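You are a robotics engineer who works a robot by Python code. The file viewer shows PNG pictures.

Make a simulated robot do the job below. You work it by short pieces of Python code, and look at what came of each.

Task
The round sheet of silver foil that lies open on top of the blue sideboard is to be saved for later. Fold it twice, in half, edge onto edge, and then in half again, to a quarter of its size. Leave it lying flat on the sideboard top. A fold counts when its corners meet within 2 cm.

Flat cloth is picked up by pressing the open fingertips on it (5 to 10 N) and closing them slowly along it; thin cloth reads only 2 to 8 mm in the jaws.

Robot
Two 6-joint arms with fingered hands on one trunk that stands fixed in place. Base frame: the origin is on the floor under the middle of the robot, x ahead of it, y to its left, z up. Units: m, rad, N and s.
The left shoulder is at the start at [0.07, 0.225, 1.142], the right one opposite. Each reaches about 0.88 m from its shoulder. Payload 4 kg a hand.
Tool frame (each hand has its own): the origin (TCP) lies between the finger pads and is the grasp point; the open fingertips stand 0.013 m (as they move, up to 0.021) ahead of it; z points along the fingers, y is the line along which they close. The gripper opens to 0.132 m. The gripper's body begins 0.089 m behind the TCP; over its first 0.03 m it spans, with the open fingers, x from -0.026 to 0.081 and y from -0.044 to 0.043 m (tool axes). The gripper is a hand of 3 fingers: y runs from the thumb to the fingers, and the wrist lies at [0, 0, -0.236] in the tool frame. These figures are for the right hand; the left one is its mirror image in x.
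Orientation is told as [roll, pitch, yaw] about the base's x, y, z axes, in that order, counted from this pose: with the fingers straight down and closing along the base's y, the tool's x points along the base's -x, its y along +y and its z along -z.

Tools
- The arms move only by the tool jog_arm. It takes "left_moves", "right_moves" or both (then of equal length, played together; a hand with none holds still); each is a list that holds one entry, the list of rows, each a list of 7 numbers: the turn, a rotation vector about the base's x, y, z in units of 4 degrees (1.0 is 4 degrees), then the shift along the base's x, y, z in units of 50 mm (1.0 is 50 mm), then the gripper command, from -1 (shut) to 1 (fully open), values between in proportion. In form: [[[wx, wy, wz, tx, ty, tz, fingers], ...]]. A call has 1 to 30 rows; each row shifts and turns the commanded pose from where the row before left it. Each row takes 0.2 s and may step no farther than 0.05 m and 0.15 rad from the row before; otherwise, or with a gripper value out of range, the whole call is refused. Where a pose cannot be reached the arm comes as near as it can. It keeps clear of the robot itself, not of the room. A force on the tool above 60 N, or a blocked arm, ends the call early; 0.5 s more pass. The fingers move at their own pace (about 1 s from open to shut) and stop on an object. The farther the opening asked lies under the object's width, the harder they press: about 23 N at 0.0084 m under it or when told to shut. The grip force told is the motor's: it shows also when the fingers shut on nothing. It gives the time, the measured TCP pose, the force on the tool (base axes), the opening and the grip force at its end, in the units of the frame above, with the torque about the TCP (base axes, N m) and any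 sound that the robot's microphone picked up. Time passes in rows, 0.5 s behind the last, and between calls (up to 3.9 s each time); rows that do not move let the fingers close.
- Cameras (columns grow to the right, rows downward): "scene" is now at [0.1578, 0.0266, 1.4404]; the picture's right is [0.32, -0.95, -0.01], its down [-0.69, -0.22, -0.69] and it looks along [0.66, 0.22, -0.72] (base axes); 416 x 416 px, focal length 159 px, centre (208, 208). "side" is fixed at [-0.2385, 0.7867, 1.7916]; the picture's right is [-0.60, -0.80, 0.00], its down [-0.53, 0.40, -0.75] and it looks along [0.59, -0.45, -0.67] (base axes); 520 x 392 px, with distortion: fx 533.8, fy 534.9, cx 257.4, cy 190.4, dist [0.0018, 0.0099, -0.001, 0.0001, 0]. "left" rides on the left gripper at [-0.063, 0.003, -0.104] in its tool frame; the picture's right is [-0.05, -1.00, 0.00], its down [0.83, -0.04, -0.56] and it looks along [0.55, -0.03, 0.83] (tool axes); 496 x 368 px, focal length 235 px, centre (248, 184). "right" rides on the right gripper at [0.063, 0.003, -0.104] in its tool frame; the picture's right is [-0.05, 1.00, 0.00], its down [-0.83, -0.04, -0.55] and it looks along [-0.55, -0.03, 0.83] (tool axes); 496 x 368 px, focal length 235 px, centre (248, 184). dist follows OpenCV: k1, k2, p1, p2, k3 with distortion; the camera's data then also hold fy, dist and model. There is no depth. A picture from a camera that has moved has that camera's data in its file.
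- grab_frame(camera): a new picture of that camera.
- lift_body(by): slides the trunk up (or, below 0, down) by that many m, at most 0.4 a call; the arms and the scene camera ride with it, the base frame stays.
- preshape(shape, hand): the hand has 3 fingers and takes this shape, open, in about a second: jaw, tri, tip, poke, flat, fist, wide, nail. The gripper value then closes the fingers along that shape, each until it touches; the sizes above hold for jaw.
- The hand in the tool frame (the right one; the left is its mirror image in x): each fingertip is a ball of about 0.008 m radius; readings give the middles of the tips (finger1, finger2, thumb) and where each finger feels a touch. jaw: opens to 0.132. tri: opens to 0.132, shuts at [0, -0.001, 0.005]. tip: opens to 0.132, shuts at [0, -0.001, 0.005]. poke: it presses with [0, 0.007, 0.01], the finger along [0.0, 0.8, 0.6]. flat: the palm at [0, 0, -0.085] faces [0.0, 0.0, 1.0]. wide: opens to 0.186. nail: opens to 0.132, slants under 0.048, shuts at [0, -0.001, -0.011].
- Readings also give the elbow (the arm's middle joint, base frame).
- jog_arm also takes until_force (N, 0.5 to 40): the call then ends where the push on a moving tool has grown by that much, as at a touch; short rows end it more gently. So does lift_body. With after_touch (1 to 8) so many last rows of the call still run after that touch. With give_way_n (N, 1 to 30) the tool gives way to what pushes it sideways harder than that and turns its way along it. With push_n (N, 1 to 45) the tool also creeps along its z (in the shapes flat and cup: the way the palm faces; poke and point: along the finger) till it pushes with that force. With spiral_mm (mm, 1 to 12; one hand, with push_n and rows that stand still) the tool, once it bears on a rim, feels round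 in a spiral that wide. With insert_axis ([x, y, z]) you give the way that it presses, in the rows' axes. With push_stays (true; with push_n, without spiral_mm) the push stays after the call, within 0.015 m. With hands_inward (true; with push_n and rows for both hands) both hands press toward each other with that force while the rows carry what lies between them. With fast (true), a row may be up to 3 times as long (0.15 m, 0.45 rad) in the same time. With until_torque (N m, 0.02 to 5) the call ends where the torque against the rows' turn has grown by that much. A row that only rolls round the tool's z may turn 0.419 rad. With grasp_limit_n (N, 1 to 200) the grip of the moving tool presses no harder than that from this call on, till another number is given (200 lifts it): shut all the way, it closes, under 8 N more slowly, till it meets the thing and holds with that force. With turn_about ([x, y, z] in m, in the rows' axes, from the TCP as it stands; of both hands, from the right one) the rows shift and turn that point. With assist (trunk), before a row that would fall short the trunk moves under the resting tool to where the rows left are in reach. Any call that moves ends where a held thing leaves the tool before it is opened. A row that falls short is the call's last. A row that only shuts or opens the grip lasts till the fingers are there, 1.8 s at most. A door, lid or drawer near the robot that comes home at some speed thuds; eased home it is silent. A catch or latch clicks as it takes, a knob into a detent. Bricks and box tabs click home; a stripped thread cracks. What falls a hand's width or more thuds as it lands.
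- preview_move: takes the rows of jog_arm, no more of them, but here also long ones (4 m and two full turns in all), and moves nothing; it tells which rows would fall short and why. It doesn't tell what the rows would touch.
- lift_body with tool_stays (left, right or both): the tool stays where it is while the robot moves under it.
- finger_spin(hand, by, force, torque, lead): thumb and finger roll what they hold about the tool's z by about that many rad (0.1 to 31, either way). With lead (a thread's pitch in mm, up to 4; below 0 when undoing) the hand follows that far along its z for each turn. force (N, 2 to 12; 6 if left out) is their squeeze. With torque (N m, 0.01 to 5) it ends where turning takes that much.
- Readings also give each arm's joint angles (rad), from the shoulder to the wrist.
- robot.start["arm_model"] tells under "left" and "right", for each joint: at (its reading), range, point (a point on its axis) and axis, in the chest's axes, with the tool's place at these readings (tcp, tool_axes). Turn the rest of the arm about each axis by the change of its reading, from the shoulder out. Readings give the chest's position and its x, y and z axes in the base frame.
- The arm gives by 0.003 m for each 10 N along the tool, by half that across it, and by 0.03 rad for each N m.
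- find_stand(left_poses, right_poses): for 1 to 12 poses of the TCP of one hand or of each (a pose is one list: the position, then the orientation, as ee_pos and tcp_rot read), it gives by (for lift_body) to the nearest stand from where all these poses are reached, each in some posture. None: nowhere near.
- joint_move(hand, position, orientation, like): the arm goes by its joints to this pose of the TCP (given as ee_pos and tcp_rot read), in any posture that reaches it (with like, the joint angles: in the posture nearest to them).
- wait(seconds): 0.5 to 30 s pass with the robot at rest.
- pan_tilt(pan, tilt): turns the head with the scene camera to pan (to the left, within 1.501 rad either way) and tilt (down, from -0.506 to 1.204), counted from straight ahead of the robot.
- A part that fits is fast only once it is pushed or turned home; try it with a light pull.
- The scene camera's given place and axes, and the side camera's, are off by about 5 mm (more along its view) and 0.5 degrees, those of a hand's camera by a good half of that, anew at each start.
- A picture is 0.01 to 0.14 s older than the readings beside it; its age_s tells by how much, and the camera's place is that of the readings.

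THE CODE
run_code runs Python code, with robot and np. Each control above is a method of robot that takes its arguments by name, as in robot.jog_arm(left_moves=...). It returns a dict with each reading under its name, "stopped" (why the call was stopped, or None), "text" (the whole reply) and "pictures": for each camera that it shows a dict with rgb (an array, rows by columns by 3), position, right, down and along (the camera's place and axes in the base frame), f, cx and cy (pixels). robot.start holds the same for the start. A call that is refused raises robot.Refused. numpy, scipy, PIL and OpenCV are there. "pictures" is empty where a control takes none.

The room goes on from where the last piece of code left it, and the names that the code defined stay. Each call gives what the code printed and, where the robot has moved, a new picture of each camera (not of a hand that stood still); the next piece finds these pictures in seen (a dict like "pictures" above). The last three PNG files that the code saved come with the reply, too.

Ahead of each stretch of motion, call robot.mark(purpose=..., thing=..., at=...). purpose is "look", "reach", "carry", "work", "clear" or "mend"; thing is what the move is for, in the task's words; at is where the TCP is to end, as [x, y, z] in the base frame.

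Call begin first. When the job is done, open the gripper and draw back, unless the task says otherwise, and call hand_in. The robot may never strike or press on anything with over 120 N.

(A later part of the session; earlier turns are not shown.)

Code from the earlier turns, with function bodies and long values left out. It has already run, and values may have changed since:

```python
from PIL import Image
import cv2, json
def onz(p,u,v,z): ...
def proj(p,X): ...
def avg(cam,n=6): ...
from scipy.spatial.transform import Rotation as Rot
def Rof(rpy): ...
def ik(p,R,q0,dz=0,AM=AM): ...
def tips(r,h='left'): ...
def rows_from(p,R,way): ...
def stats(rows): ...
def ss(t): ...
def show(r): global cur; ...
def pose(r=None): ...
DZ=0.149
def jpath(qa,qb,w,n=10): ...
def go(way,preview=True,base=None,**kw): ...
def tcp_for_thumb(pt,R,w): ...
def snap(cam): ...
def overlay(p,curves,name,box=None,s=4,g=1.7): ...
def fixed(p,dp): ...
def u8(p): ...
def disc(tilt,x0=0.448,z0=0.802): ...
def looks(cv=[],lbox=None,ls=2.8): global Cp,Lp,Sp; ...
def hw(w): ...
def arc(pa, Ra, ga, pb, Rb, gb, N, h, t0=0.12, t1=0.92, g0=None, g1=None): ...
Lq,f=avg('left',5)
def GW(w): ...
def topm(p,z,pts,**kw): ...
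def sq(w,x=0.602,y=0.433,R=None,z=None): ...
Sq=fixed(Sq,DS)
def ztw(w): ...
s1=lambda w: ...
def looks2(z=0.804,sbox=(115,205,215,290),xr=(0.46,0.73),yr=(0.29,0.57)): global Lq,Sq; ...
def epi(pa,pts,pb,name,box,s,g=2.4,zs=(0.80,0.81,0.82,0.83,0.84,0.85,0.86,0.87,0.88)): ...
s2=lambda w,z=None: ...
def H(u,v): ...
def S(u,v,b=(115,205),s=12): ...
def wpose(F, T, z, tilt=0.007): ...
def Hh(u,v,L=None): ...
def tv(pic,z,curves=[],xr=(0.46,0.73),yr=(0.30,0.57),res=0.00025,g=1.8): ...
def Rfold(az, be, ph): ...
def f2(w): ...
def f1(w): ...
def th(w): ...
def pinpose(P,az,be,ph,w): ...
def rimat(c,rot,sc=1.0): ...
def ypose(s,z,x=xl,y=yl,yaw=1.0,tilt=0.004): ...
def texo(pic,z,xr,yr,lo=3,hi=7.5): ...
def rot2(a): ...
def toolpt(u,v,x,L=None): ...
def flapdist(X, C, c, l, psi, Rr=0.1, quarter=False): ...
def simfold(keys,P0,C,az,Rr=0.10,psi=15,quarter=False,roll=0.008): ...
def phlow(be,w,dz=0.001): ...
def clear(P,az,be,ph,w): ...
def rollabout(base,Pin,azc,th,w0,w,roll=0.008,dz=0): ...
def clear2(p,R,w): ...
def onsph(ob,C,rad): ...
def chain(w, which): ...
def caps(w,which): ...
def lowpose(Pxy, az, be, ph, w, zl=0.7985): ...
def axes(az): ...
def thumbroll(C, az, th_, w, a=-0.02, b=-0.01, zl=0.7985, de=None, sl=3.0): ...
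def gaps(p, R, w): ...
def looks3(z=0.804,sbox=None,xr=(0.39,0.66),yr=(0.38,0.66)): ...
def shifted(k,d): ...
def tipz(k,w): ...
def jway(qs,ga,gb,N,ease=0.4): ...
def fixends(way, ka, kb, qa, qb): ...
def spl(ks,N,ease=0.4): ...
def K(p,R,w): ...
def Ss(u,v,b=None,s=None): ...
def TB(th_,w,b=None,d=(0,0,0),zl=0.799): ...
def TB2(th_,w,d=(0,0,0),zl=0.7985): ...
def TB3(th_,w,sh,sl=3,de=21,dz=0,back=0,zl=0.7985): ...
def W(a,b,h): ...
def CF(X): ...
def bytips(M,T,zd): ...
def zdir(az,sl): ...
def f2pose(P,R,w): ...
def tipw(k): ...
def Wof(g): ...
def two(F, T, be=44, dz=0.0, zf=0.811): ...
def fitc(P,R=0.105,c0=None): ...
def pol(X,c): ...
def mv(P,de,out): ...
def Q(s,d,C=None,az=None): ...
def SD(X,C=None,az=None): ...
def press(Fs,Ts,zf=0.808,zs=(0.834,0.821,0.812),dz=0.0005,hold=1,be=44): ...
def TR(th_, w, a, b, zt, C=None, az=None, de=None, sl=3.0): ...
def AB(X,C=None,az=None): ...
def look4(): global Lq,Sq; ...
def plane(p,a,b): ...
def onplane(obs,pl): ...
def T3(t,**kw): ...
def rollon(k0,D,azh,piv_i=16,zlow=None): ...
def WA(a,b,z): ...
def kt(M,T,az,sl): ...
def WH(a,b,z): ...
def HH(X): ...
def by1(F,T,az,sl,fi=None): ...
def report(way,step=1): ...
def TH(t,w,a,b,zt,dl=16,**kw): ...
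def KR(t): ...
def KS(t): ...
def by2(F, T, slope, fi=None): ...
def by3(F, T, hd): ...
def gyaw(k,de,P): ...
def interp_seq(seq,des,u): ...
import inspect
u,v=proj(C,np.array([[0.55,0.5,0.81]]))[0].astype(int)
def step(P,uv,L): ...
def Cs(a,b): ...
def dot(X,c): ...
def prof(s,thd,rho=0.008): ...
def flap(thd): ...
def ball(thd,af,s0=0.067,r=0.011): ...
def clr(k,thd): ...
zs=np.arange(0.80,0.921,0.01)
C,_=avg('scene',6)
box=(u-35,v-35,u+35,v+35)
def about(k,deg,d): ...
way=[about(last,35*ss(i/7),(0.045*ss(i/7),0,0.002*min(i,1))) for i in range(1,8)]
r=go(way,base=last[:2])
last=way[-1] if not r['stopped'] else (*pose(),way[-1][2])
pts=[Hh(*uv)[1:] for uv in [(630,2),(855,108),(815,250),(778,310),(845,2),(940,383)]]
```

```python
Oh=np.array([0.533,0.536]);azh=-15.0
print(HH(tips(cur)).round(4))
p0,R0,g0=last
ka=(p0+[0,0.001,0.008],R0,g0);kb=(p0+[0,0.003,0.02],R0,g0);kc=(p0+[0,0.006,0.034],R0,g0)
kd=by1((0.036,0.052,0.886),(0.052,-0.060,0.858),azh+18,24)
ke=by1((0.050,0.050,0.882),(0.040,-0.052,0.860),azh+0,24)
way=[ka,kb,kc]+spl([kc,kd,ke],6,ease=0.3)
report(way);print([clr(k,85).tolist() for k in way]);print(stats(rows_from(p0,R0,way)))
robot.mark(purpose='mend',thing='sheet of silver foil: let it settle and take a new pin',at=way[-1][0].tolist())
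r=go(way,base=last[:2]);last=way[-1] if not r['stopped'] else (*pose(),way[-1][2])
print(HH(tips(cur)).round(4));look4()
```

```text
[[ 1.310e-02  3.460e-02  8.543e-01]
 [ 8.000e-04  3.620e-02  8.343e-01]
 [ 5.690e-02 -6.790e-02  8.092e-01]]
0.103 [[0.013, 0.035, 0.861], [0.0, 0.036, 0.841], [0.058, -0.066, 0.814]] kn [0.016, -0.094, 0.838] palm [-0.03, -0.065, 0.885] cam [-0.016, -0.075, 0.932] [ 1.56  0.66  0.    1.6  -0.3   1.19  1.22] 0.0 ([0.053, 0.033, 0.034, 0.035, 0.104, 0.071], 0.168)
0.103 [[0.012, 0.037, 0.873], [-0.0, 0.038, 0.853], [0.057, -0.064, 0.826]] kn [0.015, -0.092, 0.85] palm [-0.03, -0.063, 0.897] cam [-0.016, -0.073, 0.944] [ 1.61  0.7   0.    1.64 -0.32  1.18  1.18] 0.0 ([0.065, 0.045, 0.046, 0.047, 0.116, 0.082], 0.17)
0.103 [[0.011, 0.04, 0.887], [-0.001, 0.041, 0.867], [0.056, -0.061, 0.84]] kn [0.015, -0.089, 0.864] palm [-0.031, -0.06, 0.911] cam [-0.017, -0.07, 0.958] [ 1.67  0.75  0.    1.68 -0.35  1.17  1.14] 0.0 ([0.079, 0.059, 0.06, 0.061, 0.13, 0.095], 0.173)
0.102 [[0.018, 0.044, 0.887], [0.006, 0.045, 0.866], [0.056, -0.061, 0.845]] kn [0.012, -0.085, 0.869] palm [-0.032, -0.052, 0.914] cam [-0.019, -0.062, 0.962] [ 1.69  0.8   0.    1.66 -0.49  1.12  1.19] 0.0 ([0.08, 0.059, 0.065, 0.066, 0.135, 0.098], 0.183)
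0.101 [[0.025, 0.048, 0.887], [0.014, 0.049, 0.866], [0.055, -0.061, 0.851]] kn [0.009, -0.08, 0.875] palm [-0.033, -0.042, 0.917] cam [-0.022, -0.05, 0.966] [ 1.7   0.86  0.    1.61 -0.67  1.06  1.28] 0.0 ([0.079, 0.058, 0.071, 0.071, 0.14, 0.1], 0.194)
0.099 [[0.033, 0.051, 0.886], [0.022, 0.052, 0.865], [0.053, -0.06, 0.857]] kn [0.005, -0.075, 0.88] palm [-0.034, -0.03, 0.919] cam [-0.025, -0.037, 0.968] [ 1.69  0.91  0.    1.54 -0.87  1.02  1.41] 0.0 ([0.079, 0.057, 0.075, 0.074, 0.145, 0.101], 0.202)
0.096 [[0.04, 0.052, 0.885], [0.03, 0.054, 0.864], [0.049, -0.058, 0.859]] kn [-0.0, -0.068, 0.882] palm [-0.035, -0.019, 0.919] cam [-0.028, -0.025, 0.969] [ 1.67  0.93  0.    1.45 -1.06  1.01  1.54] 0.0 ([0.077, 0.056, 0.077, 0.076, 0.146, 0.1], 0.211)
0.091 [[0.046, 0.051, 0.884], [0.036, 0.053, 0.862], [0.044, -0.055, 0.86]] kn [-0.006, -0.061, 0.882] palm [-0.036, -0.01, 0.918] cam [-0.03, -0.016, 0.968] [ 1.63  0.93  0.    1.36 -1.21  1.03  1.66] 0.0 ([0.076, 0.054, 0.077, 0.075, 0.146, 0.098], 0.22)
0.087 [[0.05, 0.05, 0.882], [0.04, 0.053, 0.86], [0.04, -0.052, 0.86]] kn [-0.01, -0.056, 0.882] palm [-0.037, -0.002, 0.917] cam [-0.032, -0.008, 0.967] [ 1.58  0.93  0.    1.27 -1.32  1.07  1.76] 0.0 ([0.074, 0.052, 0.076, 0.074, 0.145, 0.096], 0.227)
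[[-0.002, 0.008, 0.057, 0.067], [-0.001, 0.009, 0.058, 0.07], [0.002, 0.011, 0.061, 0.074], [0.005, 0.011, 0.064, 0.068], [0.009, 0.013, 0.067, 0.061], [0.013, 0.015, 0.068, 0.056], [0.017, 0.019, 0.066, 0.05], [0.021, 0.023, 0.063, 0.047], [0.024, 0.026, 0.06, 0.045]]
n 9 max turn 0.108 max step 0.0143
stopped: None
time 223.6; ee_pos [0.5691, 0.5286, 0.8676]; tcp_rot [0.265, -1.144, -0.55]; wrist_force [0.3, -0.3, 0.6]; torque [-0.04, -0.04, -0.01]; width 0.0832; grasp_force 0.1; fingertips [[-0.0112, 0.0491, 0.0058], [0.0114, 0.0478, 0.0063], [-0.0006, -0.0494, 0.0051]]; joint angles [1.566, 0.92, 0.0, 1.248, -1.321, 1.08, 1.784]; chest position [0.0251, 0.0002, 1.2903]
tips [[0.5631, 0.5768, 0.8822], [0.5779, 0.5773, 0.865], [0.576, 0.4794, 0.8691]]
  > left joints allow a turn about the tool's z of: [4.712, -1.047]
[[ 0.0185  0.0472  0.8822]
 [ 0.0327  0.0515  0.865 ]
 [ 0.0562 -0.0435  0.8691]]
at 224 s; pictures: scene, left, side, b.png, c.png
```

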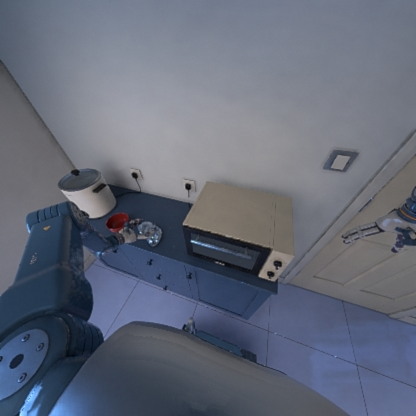

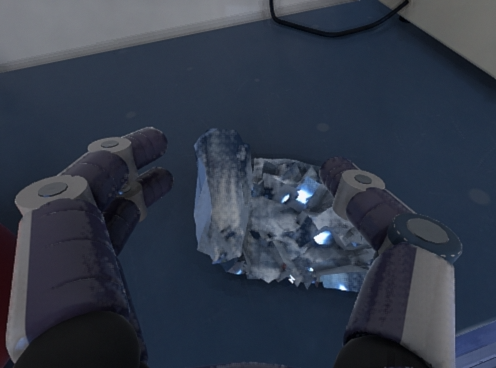

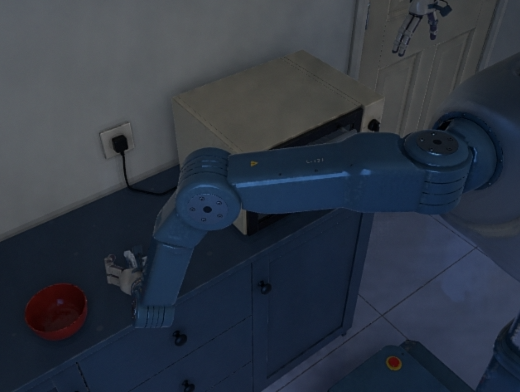

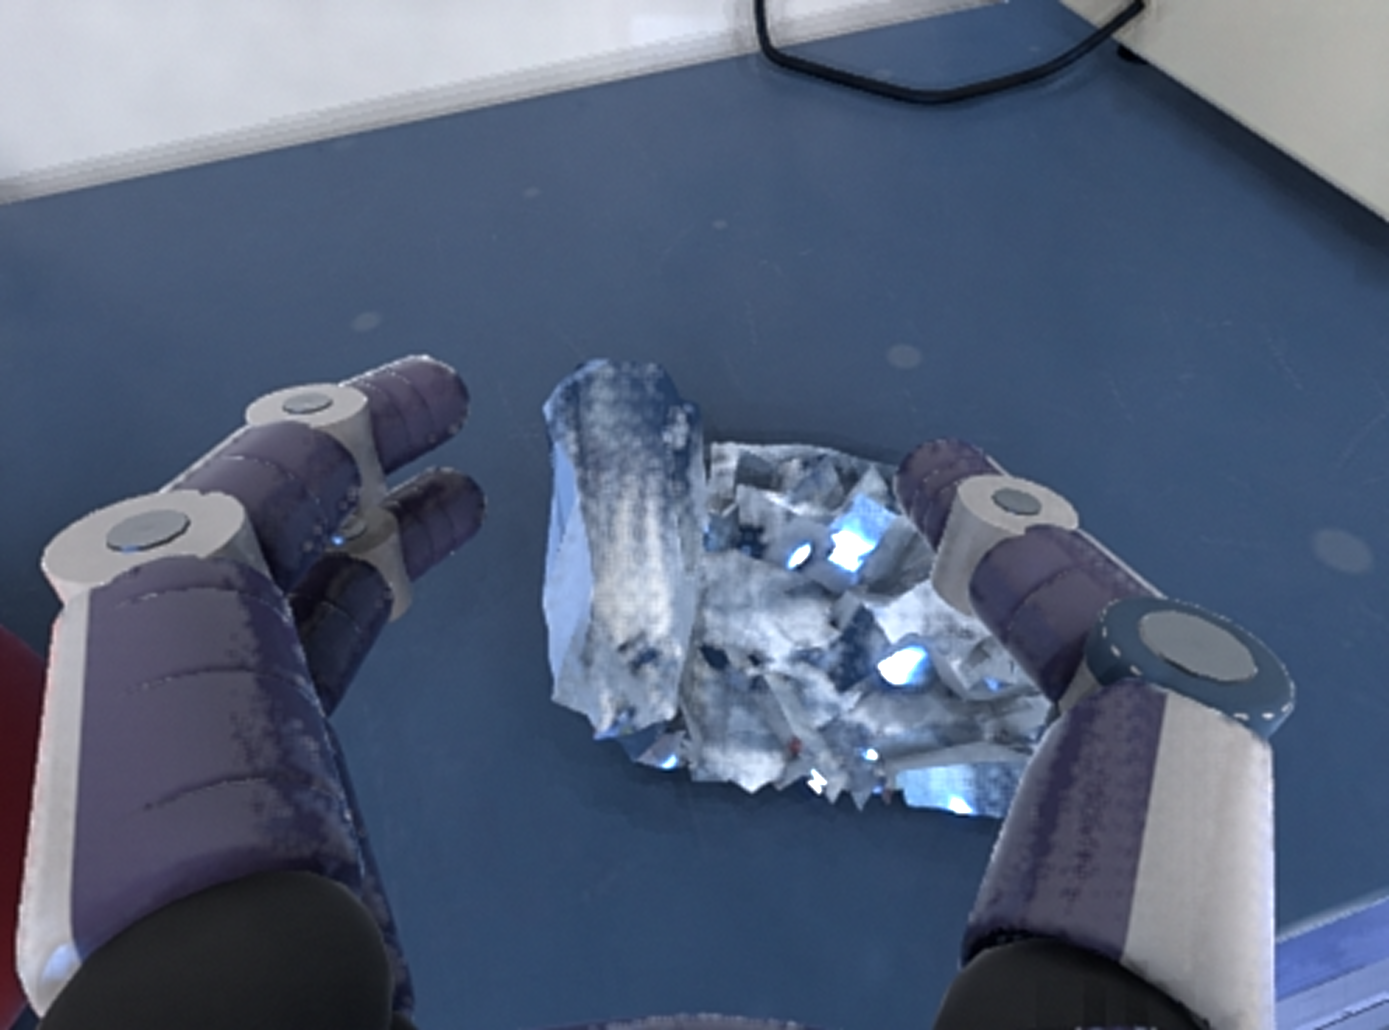

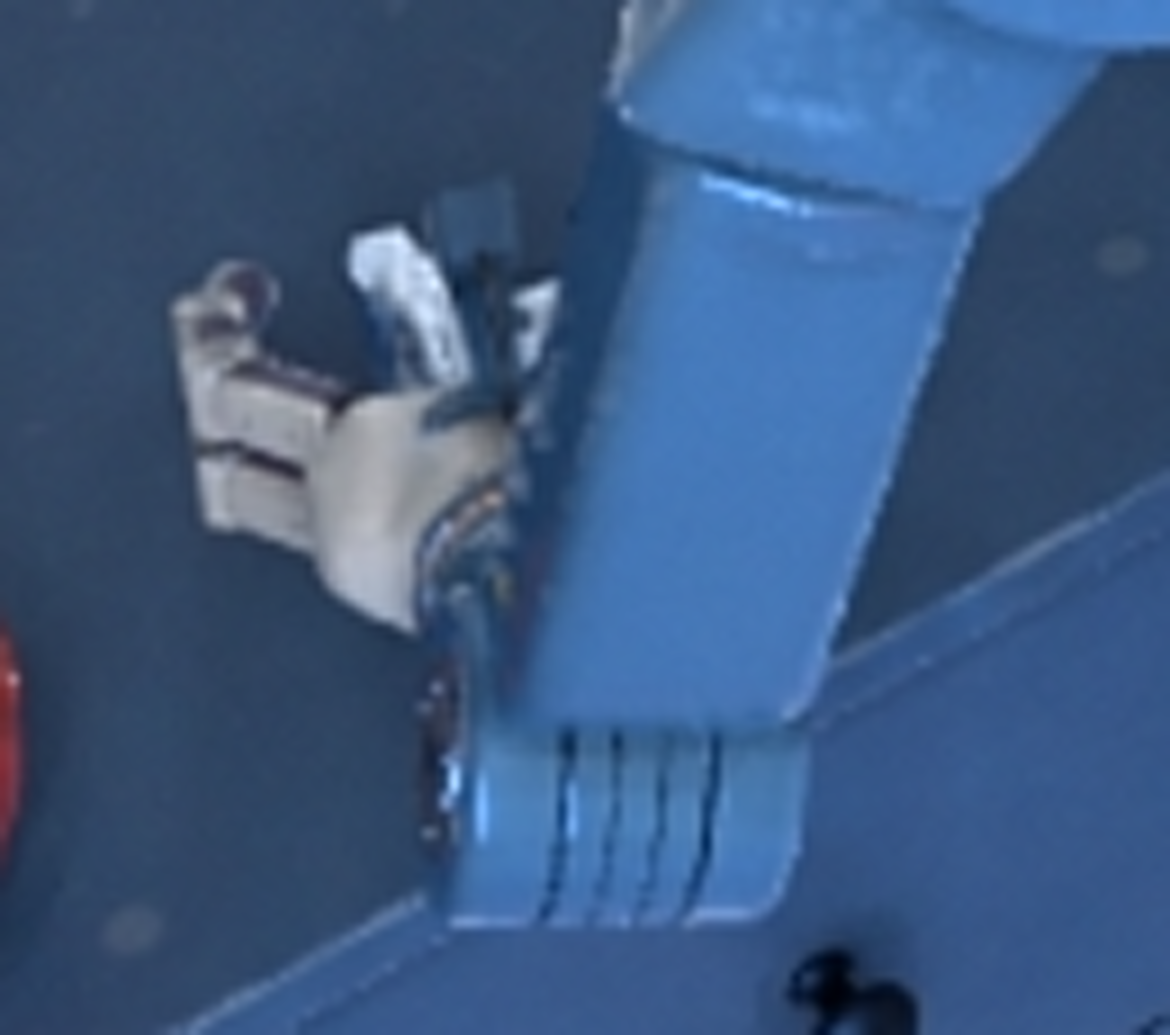

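```python
p,R=pose();print(p,last[0],np.degrees(Rot.from_matrix(R@last[1].T).as_rotvec()))
print(r['text'][:1500])
print(HH(tipw((p,R,GW(0.0832)))).round(4))
print(Lq['position'],HH(Lq['position']),p+R@[-0.063,0.003,-0.104],last[0]+last[1]@[-0.063,0.003,-0.104])
```

```text
[0.5691 0.5286 0.8676] [0.57001483 0.52676948 0.86765065] [-10.75527625 -62.86701125  14.0796828 ]
time: 223.6
left_ee_pos: [0.5691, 0.5286, 0.8676]
left_tcp_rot: [0.265, -1.144, -0.55]
left_wrist_force: [0.3, -0.3, 0.6]
left_torque: [-0.04, -0.04, -0.01]
left_width: 0.0832
left_grasp_force: 0.1
left_shape: wide
left_fingertips: [[-0.0112, 0.0491, 0.0058], [0.0114, 0.0478, 0.0063], [-0.0006, -0.0494, 0.0051]]
left_joint angles: [1.566, 0.92, 0.0, 1.248, -1.321, 1.08, 1.784]
left_elbow: [0.2664, 0.4788, 1.2617]
right_ee_pos: [0.6259, -0.4227, 1.09]
right_tcp_rot: [0.006, -0.004, 0.014]
right_wrist_force: [0.3, -1.1, -0.4]
right_torque: [0.0, 0.04, 0.01]
right_width: 0.1318
right_grasp_force: 0.0
right_shape: jaw
right_fingertips: [[0.0118, 0.0745, 0.0047], [-0.0119, 0.0743, 0.0055], [-0.0003, -0.0743, 0.0034]]
right_joint angles: [2.279, 0.429, 0.0, 1.168, -0.3, -1.063, -1.775]
right_elbow: [0.3119, -0.3591, 1.4606]
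left joints allow a turn about the tool's z of: [4.712, -1.047]
trunk travel left (down, up): [-0.825, 0.015]
chest position: [0.0251, 0.0002, 1.2903]
chest axes: [[0.9998, 0.0, -0.0194], [0.0, 1.0, -0.0001], [0.0194, 0.0001, 0.9998]]
head pan, tilt: [0.323, 0.787]
[[ 0.0177  0.0469  0.8825]
 [ 0.0319  0.0527  0.8641]
 [ 0.0566 -0.0451  0.8681]]
[0.5003 0.5421 0.967 ] [[-0.0332 -0.0026  0.967 ]] [0.44885152 0.52412652 0.84987173] [0.5014715  0.53973557 0.96728845]
at 224 s; pictures: none, as the robot has not moved
```

```python
R0=np.diag([-1.,1,-1]);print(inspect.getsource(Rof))
import re
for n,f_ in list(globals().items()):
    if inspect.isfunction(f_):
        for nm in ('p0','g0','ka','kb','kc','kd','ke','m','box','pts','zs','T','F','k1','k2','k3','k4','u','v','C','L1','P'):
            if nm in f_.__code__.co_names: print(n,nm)
print(HH(tips(cur)).round(4))
for uv in [(692,778),(750,792),(838,800),(860,808),(905,805),(1000,817),(712,445),(810,447),(890,465),(635,762)]:
    X=onz(*Hh(*uv),0.807);print(uv,X.round(4),HH(X).round(4))
C,_=avg('scene',6)
box=(u-30,v-30,u+30,v+30)
im=np.clip(cv2.resize(np.asarray(C['rgb'])[box[1]:box[3],box[0]:box[2]],None,fx=16,fy=16,interpolation=cv2.INTER_CUBIC)*1.5,0,255).astype(np.uint8)
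dot(np.array(tips(cur)),(255,0,0))
dot(np.array([onz(*Hh(*uv),0.807) for uv in [(692,778),(750,792),(838,800),(860,808),(905,805),(1000,817),(712,445),(810,447),(890,465)]]),(0,255,0))
Image.fromarray(im).save('d.png')
pts=[Hh(*uv)[1:] for uv in [(543,605),(543,408),(590,362),(655,365),(697,405),(555,698)]]
epi(Lq,pts,Sq,'c.png',(105,235,185,295),15,zs=zs)
```

```text
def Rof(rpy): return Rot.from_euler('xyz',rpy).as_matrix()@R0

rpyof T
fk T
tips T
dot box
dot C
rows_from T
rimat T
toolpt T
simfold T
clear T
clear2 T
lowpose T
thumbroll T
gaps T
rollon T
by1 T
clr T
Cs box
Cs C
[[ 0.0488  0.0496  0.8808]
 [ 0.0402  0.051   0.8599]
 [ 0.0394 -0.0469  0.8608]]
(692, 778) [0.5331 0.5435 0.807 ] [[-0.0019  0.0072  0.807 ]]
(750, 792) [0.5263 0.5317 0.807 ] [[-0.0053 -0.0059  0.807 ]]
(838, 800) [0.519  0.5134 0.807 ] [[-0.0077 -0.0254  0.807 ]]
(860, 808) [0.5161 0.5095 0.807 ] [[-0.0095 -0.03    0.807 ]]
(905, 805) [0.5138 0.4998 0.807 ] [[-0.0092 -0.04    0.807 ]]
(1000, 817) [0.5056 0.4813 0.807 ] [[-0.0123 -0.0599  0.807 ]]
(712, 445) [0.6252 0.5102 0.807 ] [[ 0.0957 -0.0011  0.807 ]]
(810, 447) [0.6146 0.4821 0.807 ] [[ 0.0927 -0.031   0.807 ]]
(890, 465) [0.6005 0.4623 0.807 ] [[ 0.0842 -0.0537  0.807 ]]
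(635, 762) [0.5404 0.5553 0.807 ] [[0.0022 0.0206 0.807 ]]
at 224 s; pictures: d.png, c.png
```

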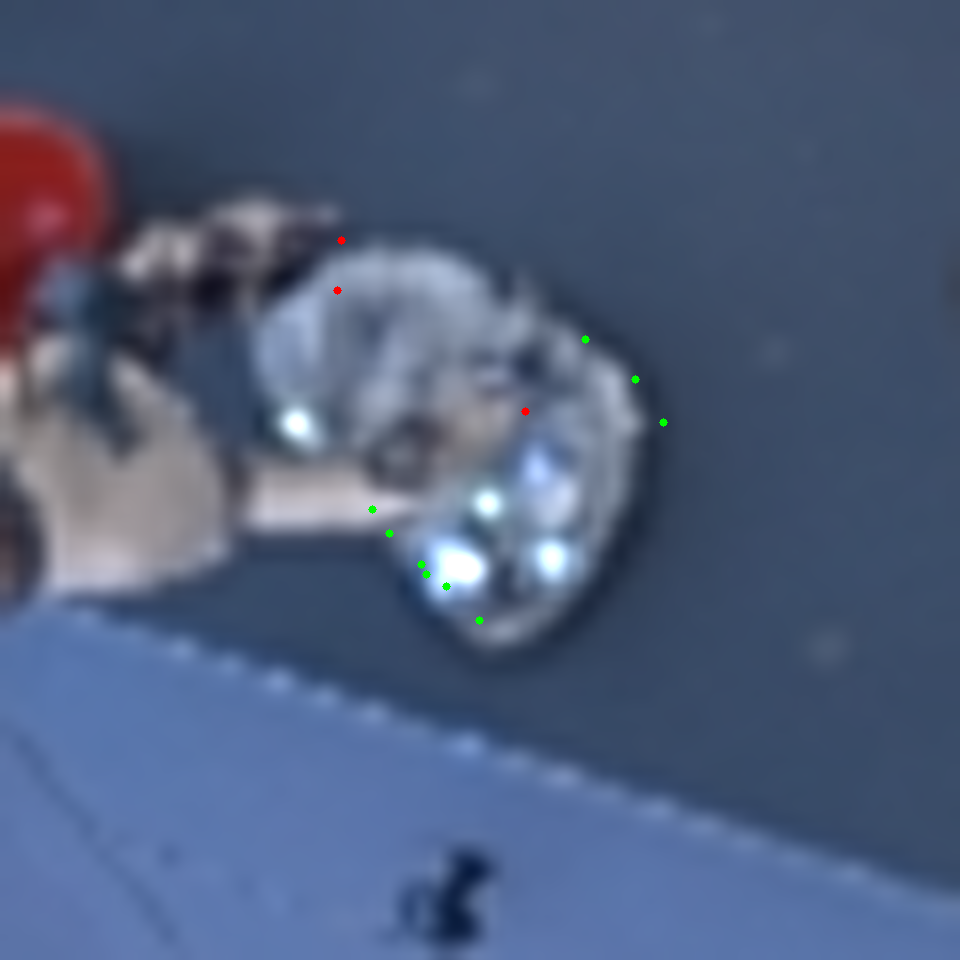

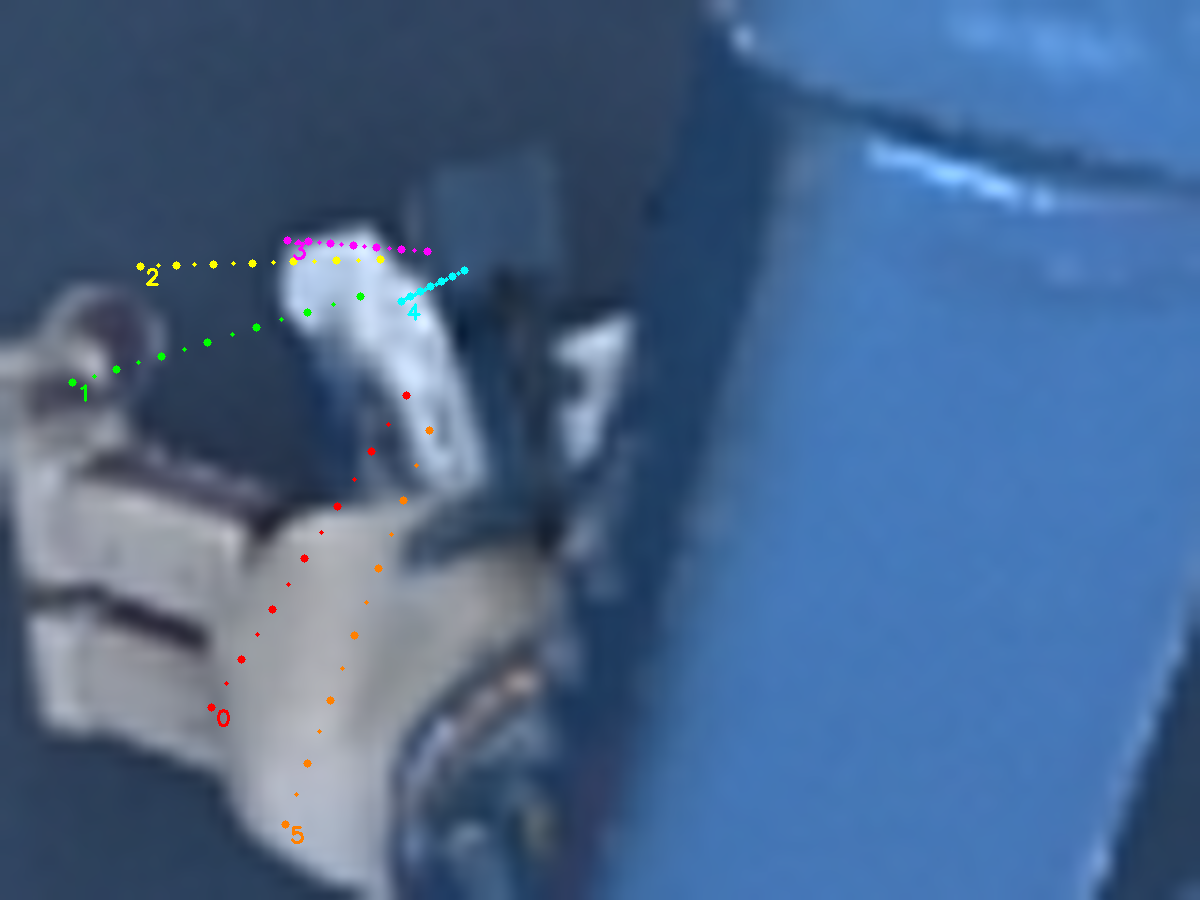

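```python
Oh=np.array([0.5335,0.545]);azh=-24.0
for uv,zz in [((543,605),(0.885,0.895)),((553,450),(0.89,)),((543,408),(0.885,0.895)),((590,362),(0.878,)),((655,365),(0.855,)),((697,405),(0.83,)),((712,445),(0.807,0.82)),((810,447),(0.807,0.82)),((890,465),(0.807,0.82)),((555,698),(0.855,0.865)),((597,738),(0.835,)),((635,762),(0.812,)),((1000,817),(0.807,0.82)),((690,600),(0.84,)),((675,715),(0.83,))]:
    for z in zz:
        X=onz(*Hh(*uv),z);h=HH(X)[0];print(uv,h.round(4),'r',np.linalg.norm(h-[0,0,0.805]).round(4))
for uv in [(495,648),(570,595),(625,490),(640,420),(600,350),(530,305)]:
    print(uv,[HH(onz(*Cs(*uv),z))[0].round(4).tolist() for z in (0.807,0.82)])
print(HH(tips(cur)).round(4),HH(Lq['position']).round(4))
im=np.clip(cv2.resize(np.asarray(Lq['rgb'])[110:310,180:400],None,fx=5,fy=5,interpolation=cv2.INTER_CUBIC)*1.6,0,255).astype(np.uint8)
for a in np.arange(0,0.101,0.02):
    for b in np.arange(-0.1,0.001,0.02):
        x,y=(proj(Lq,WH(a,b,0.808)[None])[0]+.5-[180,110])*5;cv2.circle(im,(int(x),int(y)),4,(255,0,0),-1);cv2.putText(im,'%d,%d'%(round(a*100),round(b*100)),(int(x)+4,int(y)-4),0,0.5,(255,255,0),1)
Image.fromarray(im).save('a.png')
```

```text
(543, 605) [0.0059 0.0149 0.885 ] r 0.0816
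(543, 605) [0.0016 0.0112 0.895 ] r 0.0907
(553, 450) [0.029  0.0182 0.89  ] r 0.0916
(543, 408) [0.0415 0.0244 0.885 ] r 0.0934
(543, 408) [0.0329 0.0194 0.895 ] r 0.0978
(590, 362) [0.0597 0.0217 0.878 ] r 0.0968
(655, 365) [0.0828 0.0155 0.855 ] r 0.098
(697, 405) [0.0934 0.0082 0.83  ] r 0.097
(712, 445) [0.0979 0.0055 0.807 ] r 0.0981
(712, 445) [0.0876 0.0037 0.82  ] r 0.089
(810, 447) [ 0.0996 -0.0245  0.807 ] r 0.1026
(810, 447) [ 0.0892 -0.0238  0.82  ] r 0.0935
(890, 465) [ 0.0948 -0.0483  0.807 ] r 0.1064
(890, 465) [ 0.0847 -0.0457  0.82  ] r 0.0974
(555, 698) [0.0016 0.0196 0.855 ] r 0.0537
(555, 698) [-0.0011  0.0164  0.865 ] r 0.0622
(597, 738) [2.00e-04 1.56e-02 8.35e-01] r 0.0338
(635, 762) [0.0012 0.0113 0.812 ] r 0.0133
(1000, 817) [ 4.00e-04 -6.95e-02  8.07e-01] r 0.0695
(1000, 817) [-0.002  -0.0652  0.82  ] r 0.0669
(690, 600) [2.96e-02 7.00e-04 8.40e-01] r 0.0458
(675, 715) [0.0079 0.0015 0.83  ] r 0.0263
(495, 648) [[-0.0021, -0.0832, 0.807], [-0.0042, -0.0922, 0.82]]
(570, 595) [[0.0279, -0.0848, 0.807], [0.0252, -0.0937, 0.82]]
(625, 490) [[0.0672, -0.0628, 0.807], [0.0639, -0.0721, 0.82]]
(640, 420) [[0.0895, -0.0413, 0.807], [0.0859, -0.051, 0.82]]
(600, 350) [[0.0987, -0.0032, 0.807], [0.0949, -0.0135, 0.82]]
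(530, 305) [[0.0933, 0.035, 0.807], [0.0896, 0.024, 0.82]]
[[ 0.0436  0.0482  0.8808]
 [ 0.035   0.0483  0.8599]
 [ 0.0495 -0.0486  0.8608]] [[-0.0292 -0.0162  0.967 ]]
at 224 s; pictures: a.png
```

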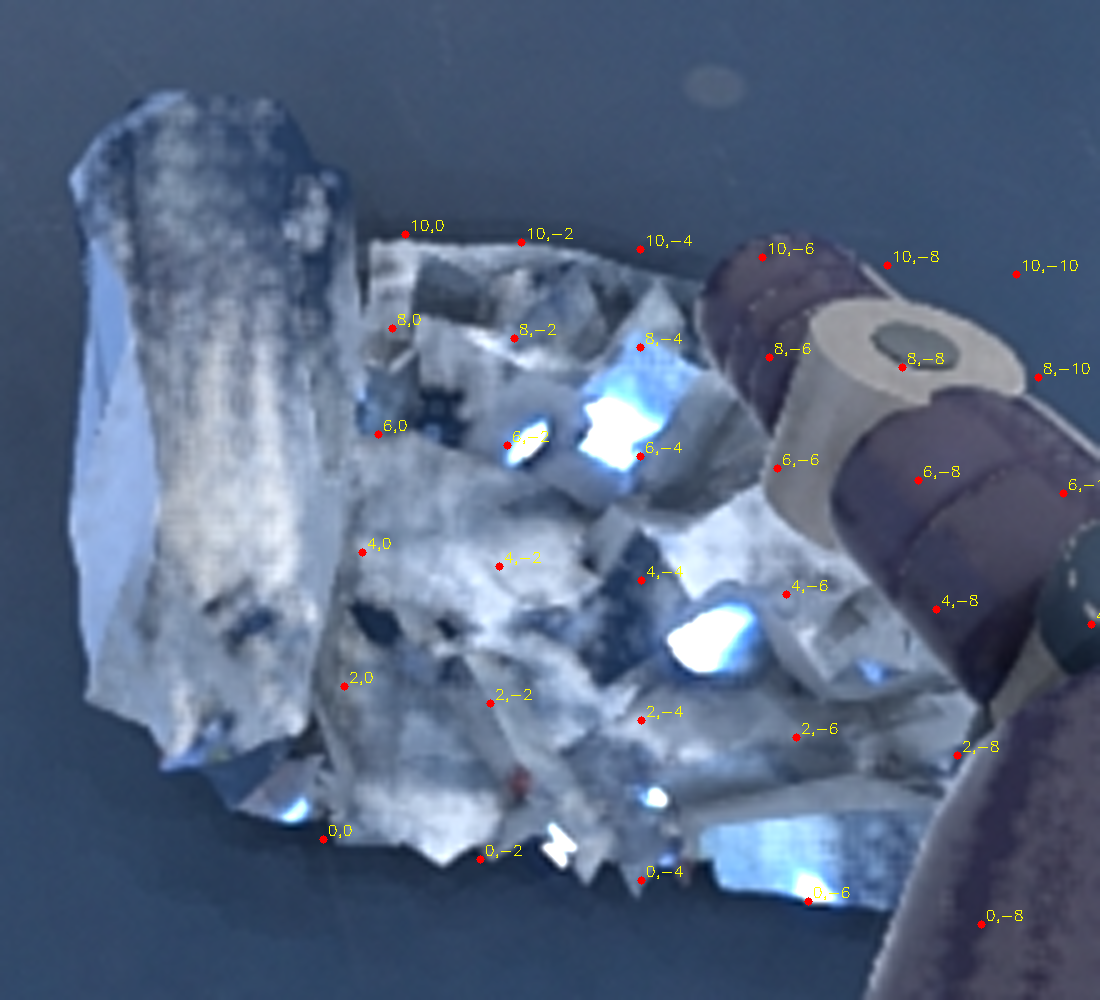

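```python
def Rlink(k):
    ch=chain(Wof(k[2]),'t');t=ch[0,:3]-ch[1,:3];t/=np.linalg.norm(t);x=np.array([1.,0,0])
    return k[1]@np.c_[x,np.cross(t,x),t]
def notwist(kprev,F,T,tw=0.0):
    Fw=WH(*F);Tw=WH(*T);d=Fw-Tw;L=np.linalg.norm(d);z=kprev[1][:,2]
    k0=by1(F,T,np.degrees(np.arctan2(z[1],z[0])),np.degrees(np.arcsin(-z[2])));w=Wof(k0[2]);A=Rlink(kprev)
    best=None
    for an in np.arange(-25,25,0.1):
        R=Rot.from_rotvec(np.radians(an)*d/L).as_matrix()@k0[1];k=(Tw-R@th(w),R,k0[2])
        e=abs(np.degrees(Rot.from_matrix(Rlink(k)@A.T).as_rotvec()[2])-tw)
        if best is None or e<best[0]: best=(e,k)
    return best[1]
def desc(k,thd):
    w=Wof(k[2]);z=k[1][:,2];ch=chain(w,'t');q,e=ik(k[0],k[1],np.array(cur['left_joint angles']),DZ)
    print(thd,HH(tipw(k)).round(3).tolist(),'w',round(w,3),'az',round(np.degrees(np.arctan2(z[1],z[0]))-azh),'sl',round(np.degrees(np.arcsin(-z[2]))),clr(k,thd),'kn',HH(k[0]+ch[1:3,:3]@k[1].T).round(3).tolist(),q.round(2),round(e,4))
for T,af,az0,sl0 in (((0.028,-0.055,0.8035),0.056,0,26),((0.028,-0.055,0.8035),0.056,8,36),((0.025,-0.055,0.8035),0.062,0,36)):
    F=ball(85,af,0.056)+[0,0.008,0];k=by1(F,T,azh+az0,sl0);desc(k,85)
    for thd in (85,100,115,130,140,150):
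        k=notwist(k,ball(thd,af,0.056),T);desc(k,thd)
    print()
```

```text
85 [[0.056, 0.036, 0.849], [0.046, 0.046, 0.83], [0.028, -0.055, 0.804]] w 0.088 az -2 sl 27 [0.007 0.021 0.046 0.026] kn [[0.008, -0.056, 0.813], [-0.022, -0.056, 0.828]] [ 1.3   0.82  0.    0.92 -1.43  1.2   1.7 ] 0.0
85 [[0.056, 0.028, 0.849], [0.049, 0.038, 0.829], [0.028, -0.055, 0.804]] w 0.081 az -6 sl 22 [0.006 0.015 0.046 0.027] kn [[0.007, -0.057, 0.81], [-0.024, -0.055, 0.822]] [ 1.14  0.78  0.    0.74 -1.34  1.34  1.76] 0.0
100 [[0.056, 0.015, 0.853], [0.052, 0.027, 0.833], [0.028, -0.055, 0.804]] w 0.072 az -9 sl 17 [0.012 0.012 0.046 0.033] kn [[0.006, -0.057, 0.807], [-0.025, -0.055, 0.815]] [ 0.94  0.73  0.    0.47 -1.22  1.46  1.78] 0.0
115 [[0.056, 0.0, 0.854], [0.055, 0.014, 0.835], [0.028, -0.055, 0.804]] w 0.062 az -14 sl 13 [0.015 0.008 0.046 0.041] kn [[0.006, -0.058, 0.803], [-0.026, -0.053, 0.809]] [ 0.75  0.71  0.    0.19 -1.13  1.51  1.82] 0.0101
130 [[0.056, -0.013, 0.853], [0.056, 0.002, 0.834], [0.028, -0.055, 0.804]] w 0.053 az -18 sl 15 [0.017 0.003 0.041 0.047] kn [[0.006, -0.058, 0.802], [-0.026, -0.052, 0.806]] [ 0.77  0.72  0.    0.19 -1.19  1.53  1.74] 0.0119
140 [[0.056, -0.021, 0.85], [0.056, -0.005, 0.832], [0.028, -0.055, 0.804]] w 0.046 az -18 sl 18 [0.018 0.001 0.037 0.047] kn [[0.006, -0.057, 0.802], [-0.026, -0.053, 0.807]] [ 0.78  0.72  0.    0.19 -1.25  1.51  1.7 ] 0.0063
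150 [[0.056, -0.029, 0.847], [0.055, -0.012, 0.83], [0.028, -0.055, 0.804]] w 0.039 az -19 sl 21 [ 0.018 -0.002  0.03   0.047] kn [[0.006, -0.057, 0.802], [-0.026, -0.053, 0.808]] [ 0.88  0.73  0.    0.3  -1.37  1.49  1.62] 0.0

85 [[0.056, 0.036, 0.849], [0.042, 0.046, 0.832], [0.028, -0.055, 0.804]] w 0.088 az 5 sl 37 [-0.005  0.013  0.046  0.023] kn [[0.01, -0.059, 0.816], [-0.016, -0.062, 0.836]] [ 1.57  0.88  0.    1.2  -1.5   0.85  1.56] 0.0
85 [[0.056, 0.028, 0.849], [0.044, 0.039, 0.831], [0.028, -0.055, 0.804]] w 0.081 az 2 sl 33 [-0.004  0.012  0.046  0.024] kn [[0.009, -0.059, 0.814], [-0.019, -0.062, 0.831]] [ 1.48  0.86  0.    1.12 -1.48  0.99  1.56] 0.0
100 [[0.056, 0.015, 0.853], [0.046, 0.027, 0.835], [0.028, -0.055, 0.804]] w 0.072 az 0 sl 28 [0.009 0.013 0.046 0.026] kn [[0.008, -0.06, 0.81], [-0.022, -0.063, 0.824]] [ 1.4   0.84  0.    1.06 -1.43  1.13  1.47] 0.0
115 [[0.056, 0.0, 0.854], [0.049, 0.015, 0.837], [0.028, -0.055, 0.804]] w 0.062 az -4 sl 25 [0.014 0.009 0.046 0.031] kn [[0.007, -0.061, 0.807], [-0.024, -0.063, 0.818]] [ 1.31  0.81  0.    0.96 -1.41  1.25  1.42] 0.0
130 [[0.056, -0.013, 0.853], [0.05, 0.004, 0.836], [0.028, -0.055, 0.804]] w 0.053 az -5 sl 25 [0.017 0.006 0.043 0.035] kn [[0.007, -0.062, 0.805], [-0.024, -0.063, 0.815]] [ 1.31  0.81  0.    0.97 -1.44  1.25  1.32] 0.0
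140 [[0.056, -0.021, 0.85], [0.05, -0.004, 0.835], [0.028, -0.055, 0.804]] w 0.046 az -5 sl 27 [0.018 0.003 0.037 0.038] kn [[0.007, -0.062, 0.804], [-0.024, -0.064, 0.814]] [ 1.37  0.83  0.    1.03 -1.48  1.2   1.24] 0.0
150 [[0.056, -0.029, 0.847], [0.05, -0.01, 0.833], [0.028, -0.055, 0.804]] w 0.039 az -5 sl 30 [0.019 0.001 0.03  0.042] kn [[0.007, -0.062, 0.804], [-0.024, -0.065, 0.814]] [ 1.43  0.84  0.    1.09 -1.52  1.12  1.15] 0.0

85 [[0.062, 0.036, 0.849], [0.049, 0.047, 0.832], [0.025, -0.055, 0.804]] w 0.091 az -1 sl 37 [-0.002  0.015  0.046  0.021] kn [[0.007, -0.056, 0.816], [-0.02, -0.056, 0.836]] [ 1.5   0.86  0.    1.07 -1.61  0.95  1.67] 0.0
85 [[0.062, 0.028, 0.849], [0.051, 0.04, 0.831], [0.025, -0.055, 0.804]] w 0.084 az -4 sl 33 [-0.002  0.014  0.046  0.02 ] kn [[0.006, -0.057, 0.814], [-0.022, -0.056, 0.832]] [ 1.41  0.84  0.    0.99 -1.58  1.07  1.67] 0.0
100 [[0.062, 0.015, 0.853], [0.053, 0.028, 0.835], [0.025, -0.055, 0.804]] w 0.075 az -6 sl 30 [0.01  0.014 0.046 0.022] kn [[0.005, -0.058, 0.812], [-0.024, -0.057, 0.827]] [ 1.37  0.83  0.    0.95 -1.55  1.15  1.57] 0.0
115 [[0.062, 0.0, 0.854], [0.055, 0.016, 0.837], [0.025, -0.055, 0.804]] w 0.066 az -9 sl 28 [0.015 0.01  0.045 0.027] kn [[0.004, -0.059, 0.809], [-0.026, -0.057, 0.822]] [ 1.32  0.82  0.    0.9  -1.54  1.23  1.49] 0.0
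130 [[0.062, -0.013, 0.853], [0.056, 0.004, 0.837], [0.025, -0.055, 0.804]] w 0.057 az -11 sl 29 [0.018 0.006 0.037 0.034] kn [[0.004, -0.059, 0.807], [-0.026, -0.057, 0.819]] [ 1.32  0.81  0.    0.88 -1.59  1.23  1.42] 0.0
140 [[0.062, -0.021, 0.85], [0.056, -0.003, 0.836], [0.025, -0.055, 0.804]] w 0.05 az -10 sl 32 [0.019 0.004 0.032 0.037] kn [[0.004, -0.059, 0.807], [-0.026, -0.059, 0.82]] [ 1.4   0.83  0.    0.98 -1.65  1.14  1.33] 0.0
150 [[0.062, -0.029, 0.847], [0.056, -0.01, 0.834], [0.025, -0.055, 0.804]] w 0.044 az -9 sl 36 [0.019 0.002 0.025 0.043] kn [[0.004, -0.06, 0.807], [-0.026, -0.06, 0.821]] [ 1.49  0.85  0.    1.08 -1.7   1.02  1.24] 0.0
at 224 s; pictures: none, as the robot has not moved
```

```python
Tp=(0.028,-0.054,0.8035)
kA=by1((0.053,0.047,0.876),(0.031,-0.053,0.850),azh+3,27)
kP=by1((0.056,0.044,0.851),Tp,azh+4,34)
def up_(k,dz): return (k[0]+[0,0,dz],k[1],k[2])
way=spl([last,kA,up_(kP,0.026)],4,ease=0.2)+[up_(kP,0.015),up_(kP,0.006),kP,kP]
for k in way: desc(k,85)
robot.mark(purpose='reach',thing='sheet of silver foil: pin the lower quarter',at=kP[0].tolist())
r=go(way,base=last[:2]);last=way[-1] if not r['stopped'] else (*pose(),way[-1][2])
print(HH(tips(cur)).round(4));look4()
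```

```text
85 [[0.049, 0.049, 0.879], [0.038, 0.052, 0.858], [0.041, -0.054, 0.856]] w 0.087 az 3 sl 26 [0.02  0.024 0.062 0.044] kn [[0.021, -0.057, 0.866], [-0.008, -0.059, 0.88]] [ 1.55  0.92  0.    1.16 -1.48  1.08  1.87] 0.0
85 [[0.053, 0.047, 0.876], [0.042, 0.052, 0.855], [0.032, -0.053, 0.851]] w 0.088 az -3 sl 29 [0.022 0.027 0.058 0.042] kn [[0.012, -0.054, 0.861], [-0.017, -0.053, 0.877]] [ 1.5   0.91  0.    1.05 -1.62  1.11  1.94] 0.0
85 [[0.054, 0.046, 0.876], [0.043, 0.053, 0.857], [0.029, -0.054, 0.84]] w 0.091 az -1 sl 32 [0.02  0.024 0.055 0.041] kn [[0.01, -0.055, 0.852], [-0.018, -0.054, 0.869]] [ 1.57  0.92  0.    1.11 -1.65  1.01  1.8 ] 0.0
85 [[0.056, 0.044, 0.877], [0.043, 0.053, 0.859], [0.028, -0.054, 0.83]] w 0.095 az 3 sl 34 [0.015 0.018 0.05  0.039] kn [[0.01, -0.056, 0.842], [-0.018, -0.057, 0.861]] [ 1.64  0.94  0.    1.21 -1.59  0.89  1.6 ] 0.0
85 [[0.056, 0.044, 0.866], [0.043, 0.053, 0.848], [0.028, -0.054, 0.818]] w 0.095 az 3 sl 34 [0.008 0.018 0.046 0.033] kn [[0.01, -0.056, 0.831], [-0.018, -0.057, 0.85]] [ 1.58  0.91  0.    1.18 -1.55  0.92  1.61] 0.0
85 [[0.056, 0.044, 0.857], [0.043, 0.053, 0.839], [0.028, -0.054, 0.81]] w 0.095 az 3 sl 34 [0.003 0.019 0.045 0.028] kn [[0.01, -0.056, 0.822], [-0.018, -0.057, 0.841]] [ 1.53  0.88  0.    1.14 -1.51  0.94  1.61] 0.0
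85 [[0.056, 0.044, 0.851], [0.043, 0.053, 0.833], [0.028, -0.054, 0.804]] w 0.095 az 3 sl 34 [0.003 0.019 0.045 0.025] kn [[0.01, -0.056, 0.816], [-0.018, -0.057, 0.835]] [ 1.5   0.87  0.    1.12 -1.49  0.96  1.62] 0.0
85 [[0.056, 0.044, 0.851], [0.043, 0.053, 0.833], [0.028, -0.054, 0.804]] w 0.095 az 3 sl 34 [0.003 0.019 0.045 0.025] kn [[0.01, -0.056, 0.816], [-0.018, -0.057, 0.835]] [ 1.5   0.87  0.    1.12 -1.49  0.96  1.62] 0.0
stopped: None
time 225.7; ee_pos [0.5639, 0.5296, 0.8301]; tcp_rot [0.534, -0.866, -1.044]; wrist_force [-1.3, -0.7, 11.1]; torque [-0.58, 0.35, -0.08]; width 0.095; grasp_force 0.1; fingertips [[-0.0117, 0.0542, 0.0052], [0.0124, 0.055, 0.0058], [0.0003, -0.0543, 0.0038]]; joint angles [1.489, 0.871, 0.0, 1.091, -1.525, 0.979, 1.672]; chest position [0.0226, -0.0003, 1.2924]
tips [[0.6015, 0.5631, 0.854], [0.5945, 0.577, 0.8356], [0.5369, 0.4869, 0.8098]]
  > left_touch: [-, -, [0.0045, -0.0604, 0.0125]]
  > left joints allow a turn about the tool's z of: [4.712, -1.222]
[[ 0.0548  0.0441  0.854 ]
 [ 0.0427  0.054   0.8356]
 [ 0.0267 -0.0517  0.8098]]
at 226 s; pictures: scene, left, side, b.png, c.png
```

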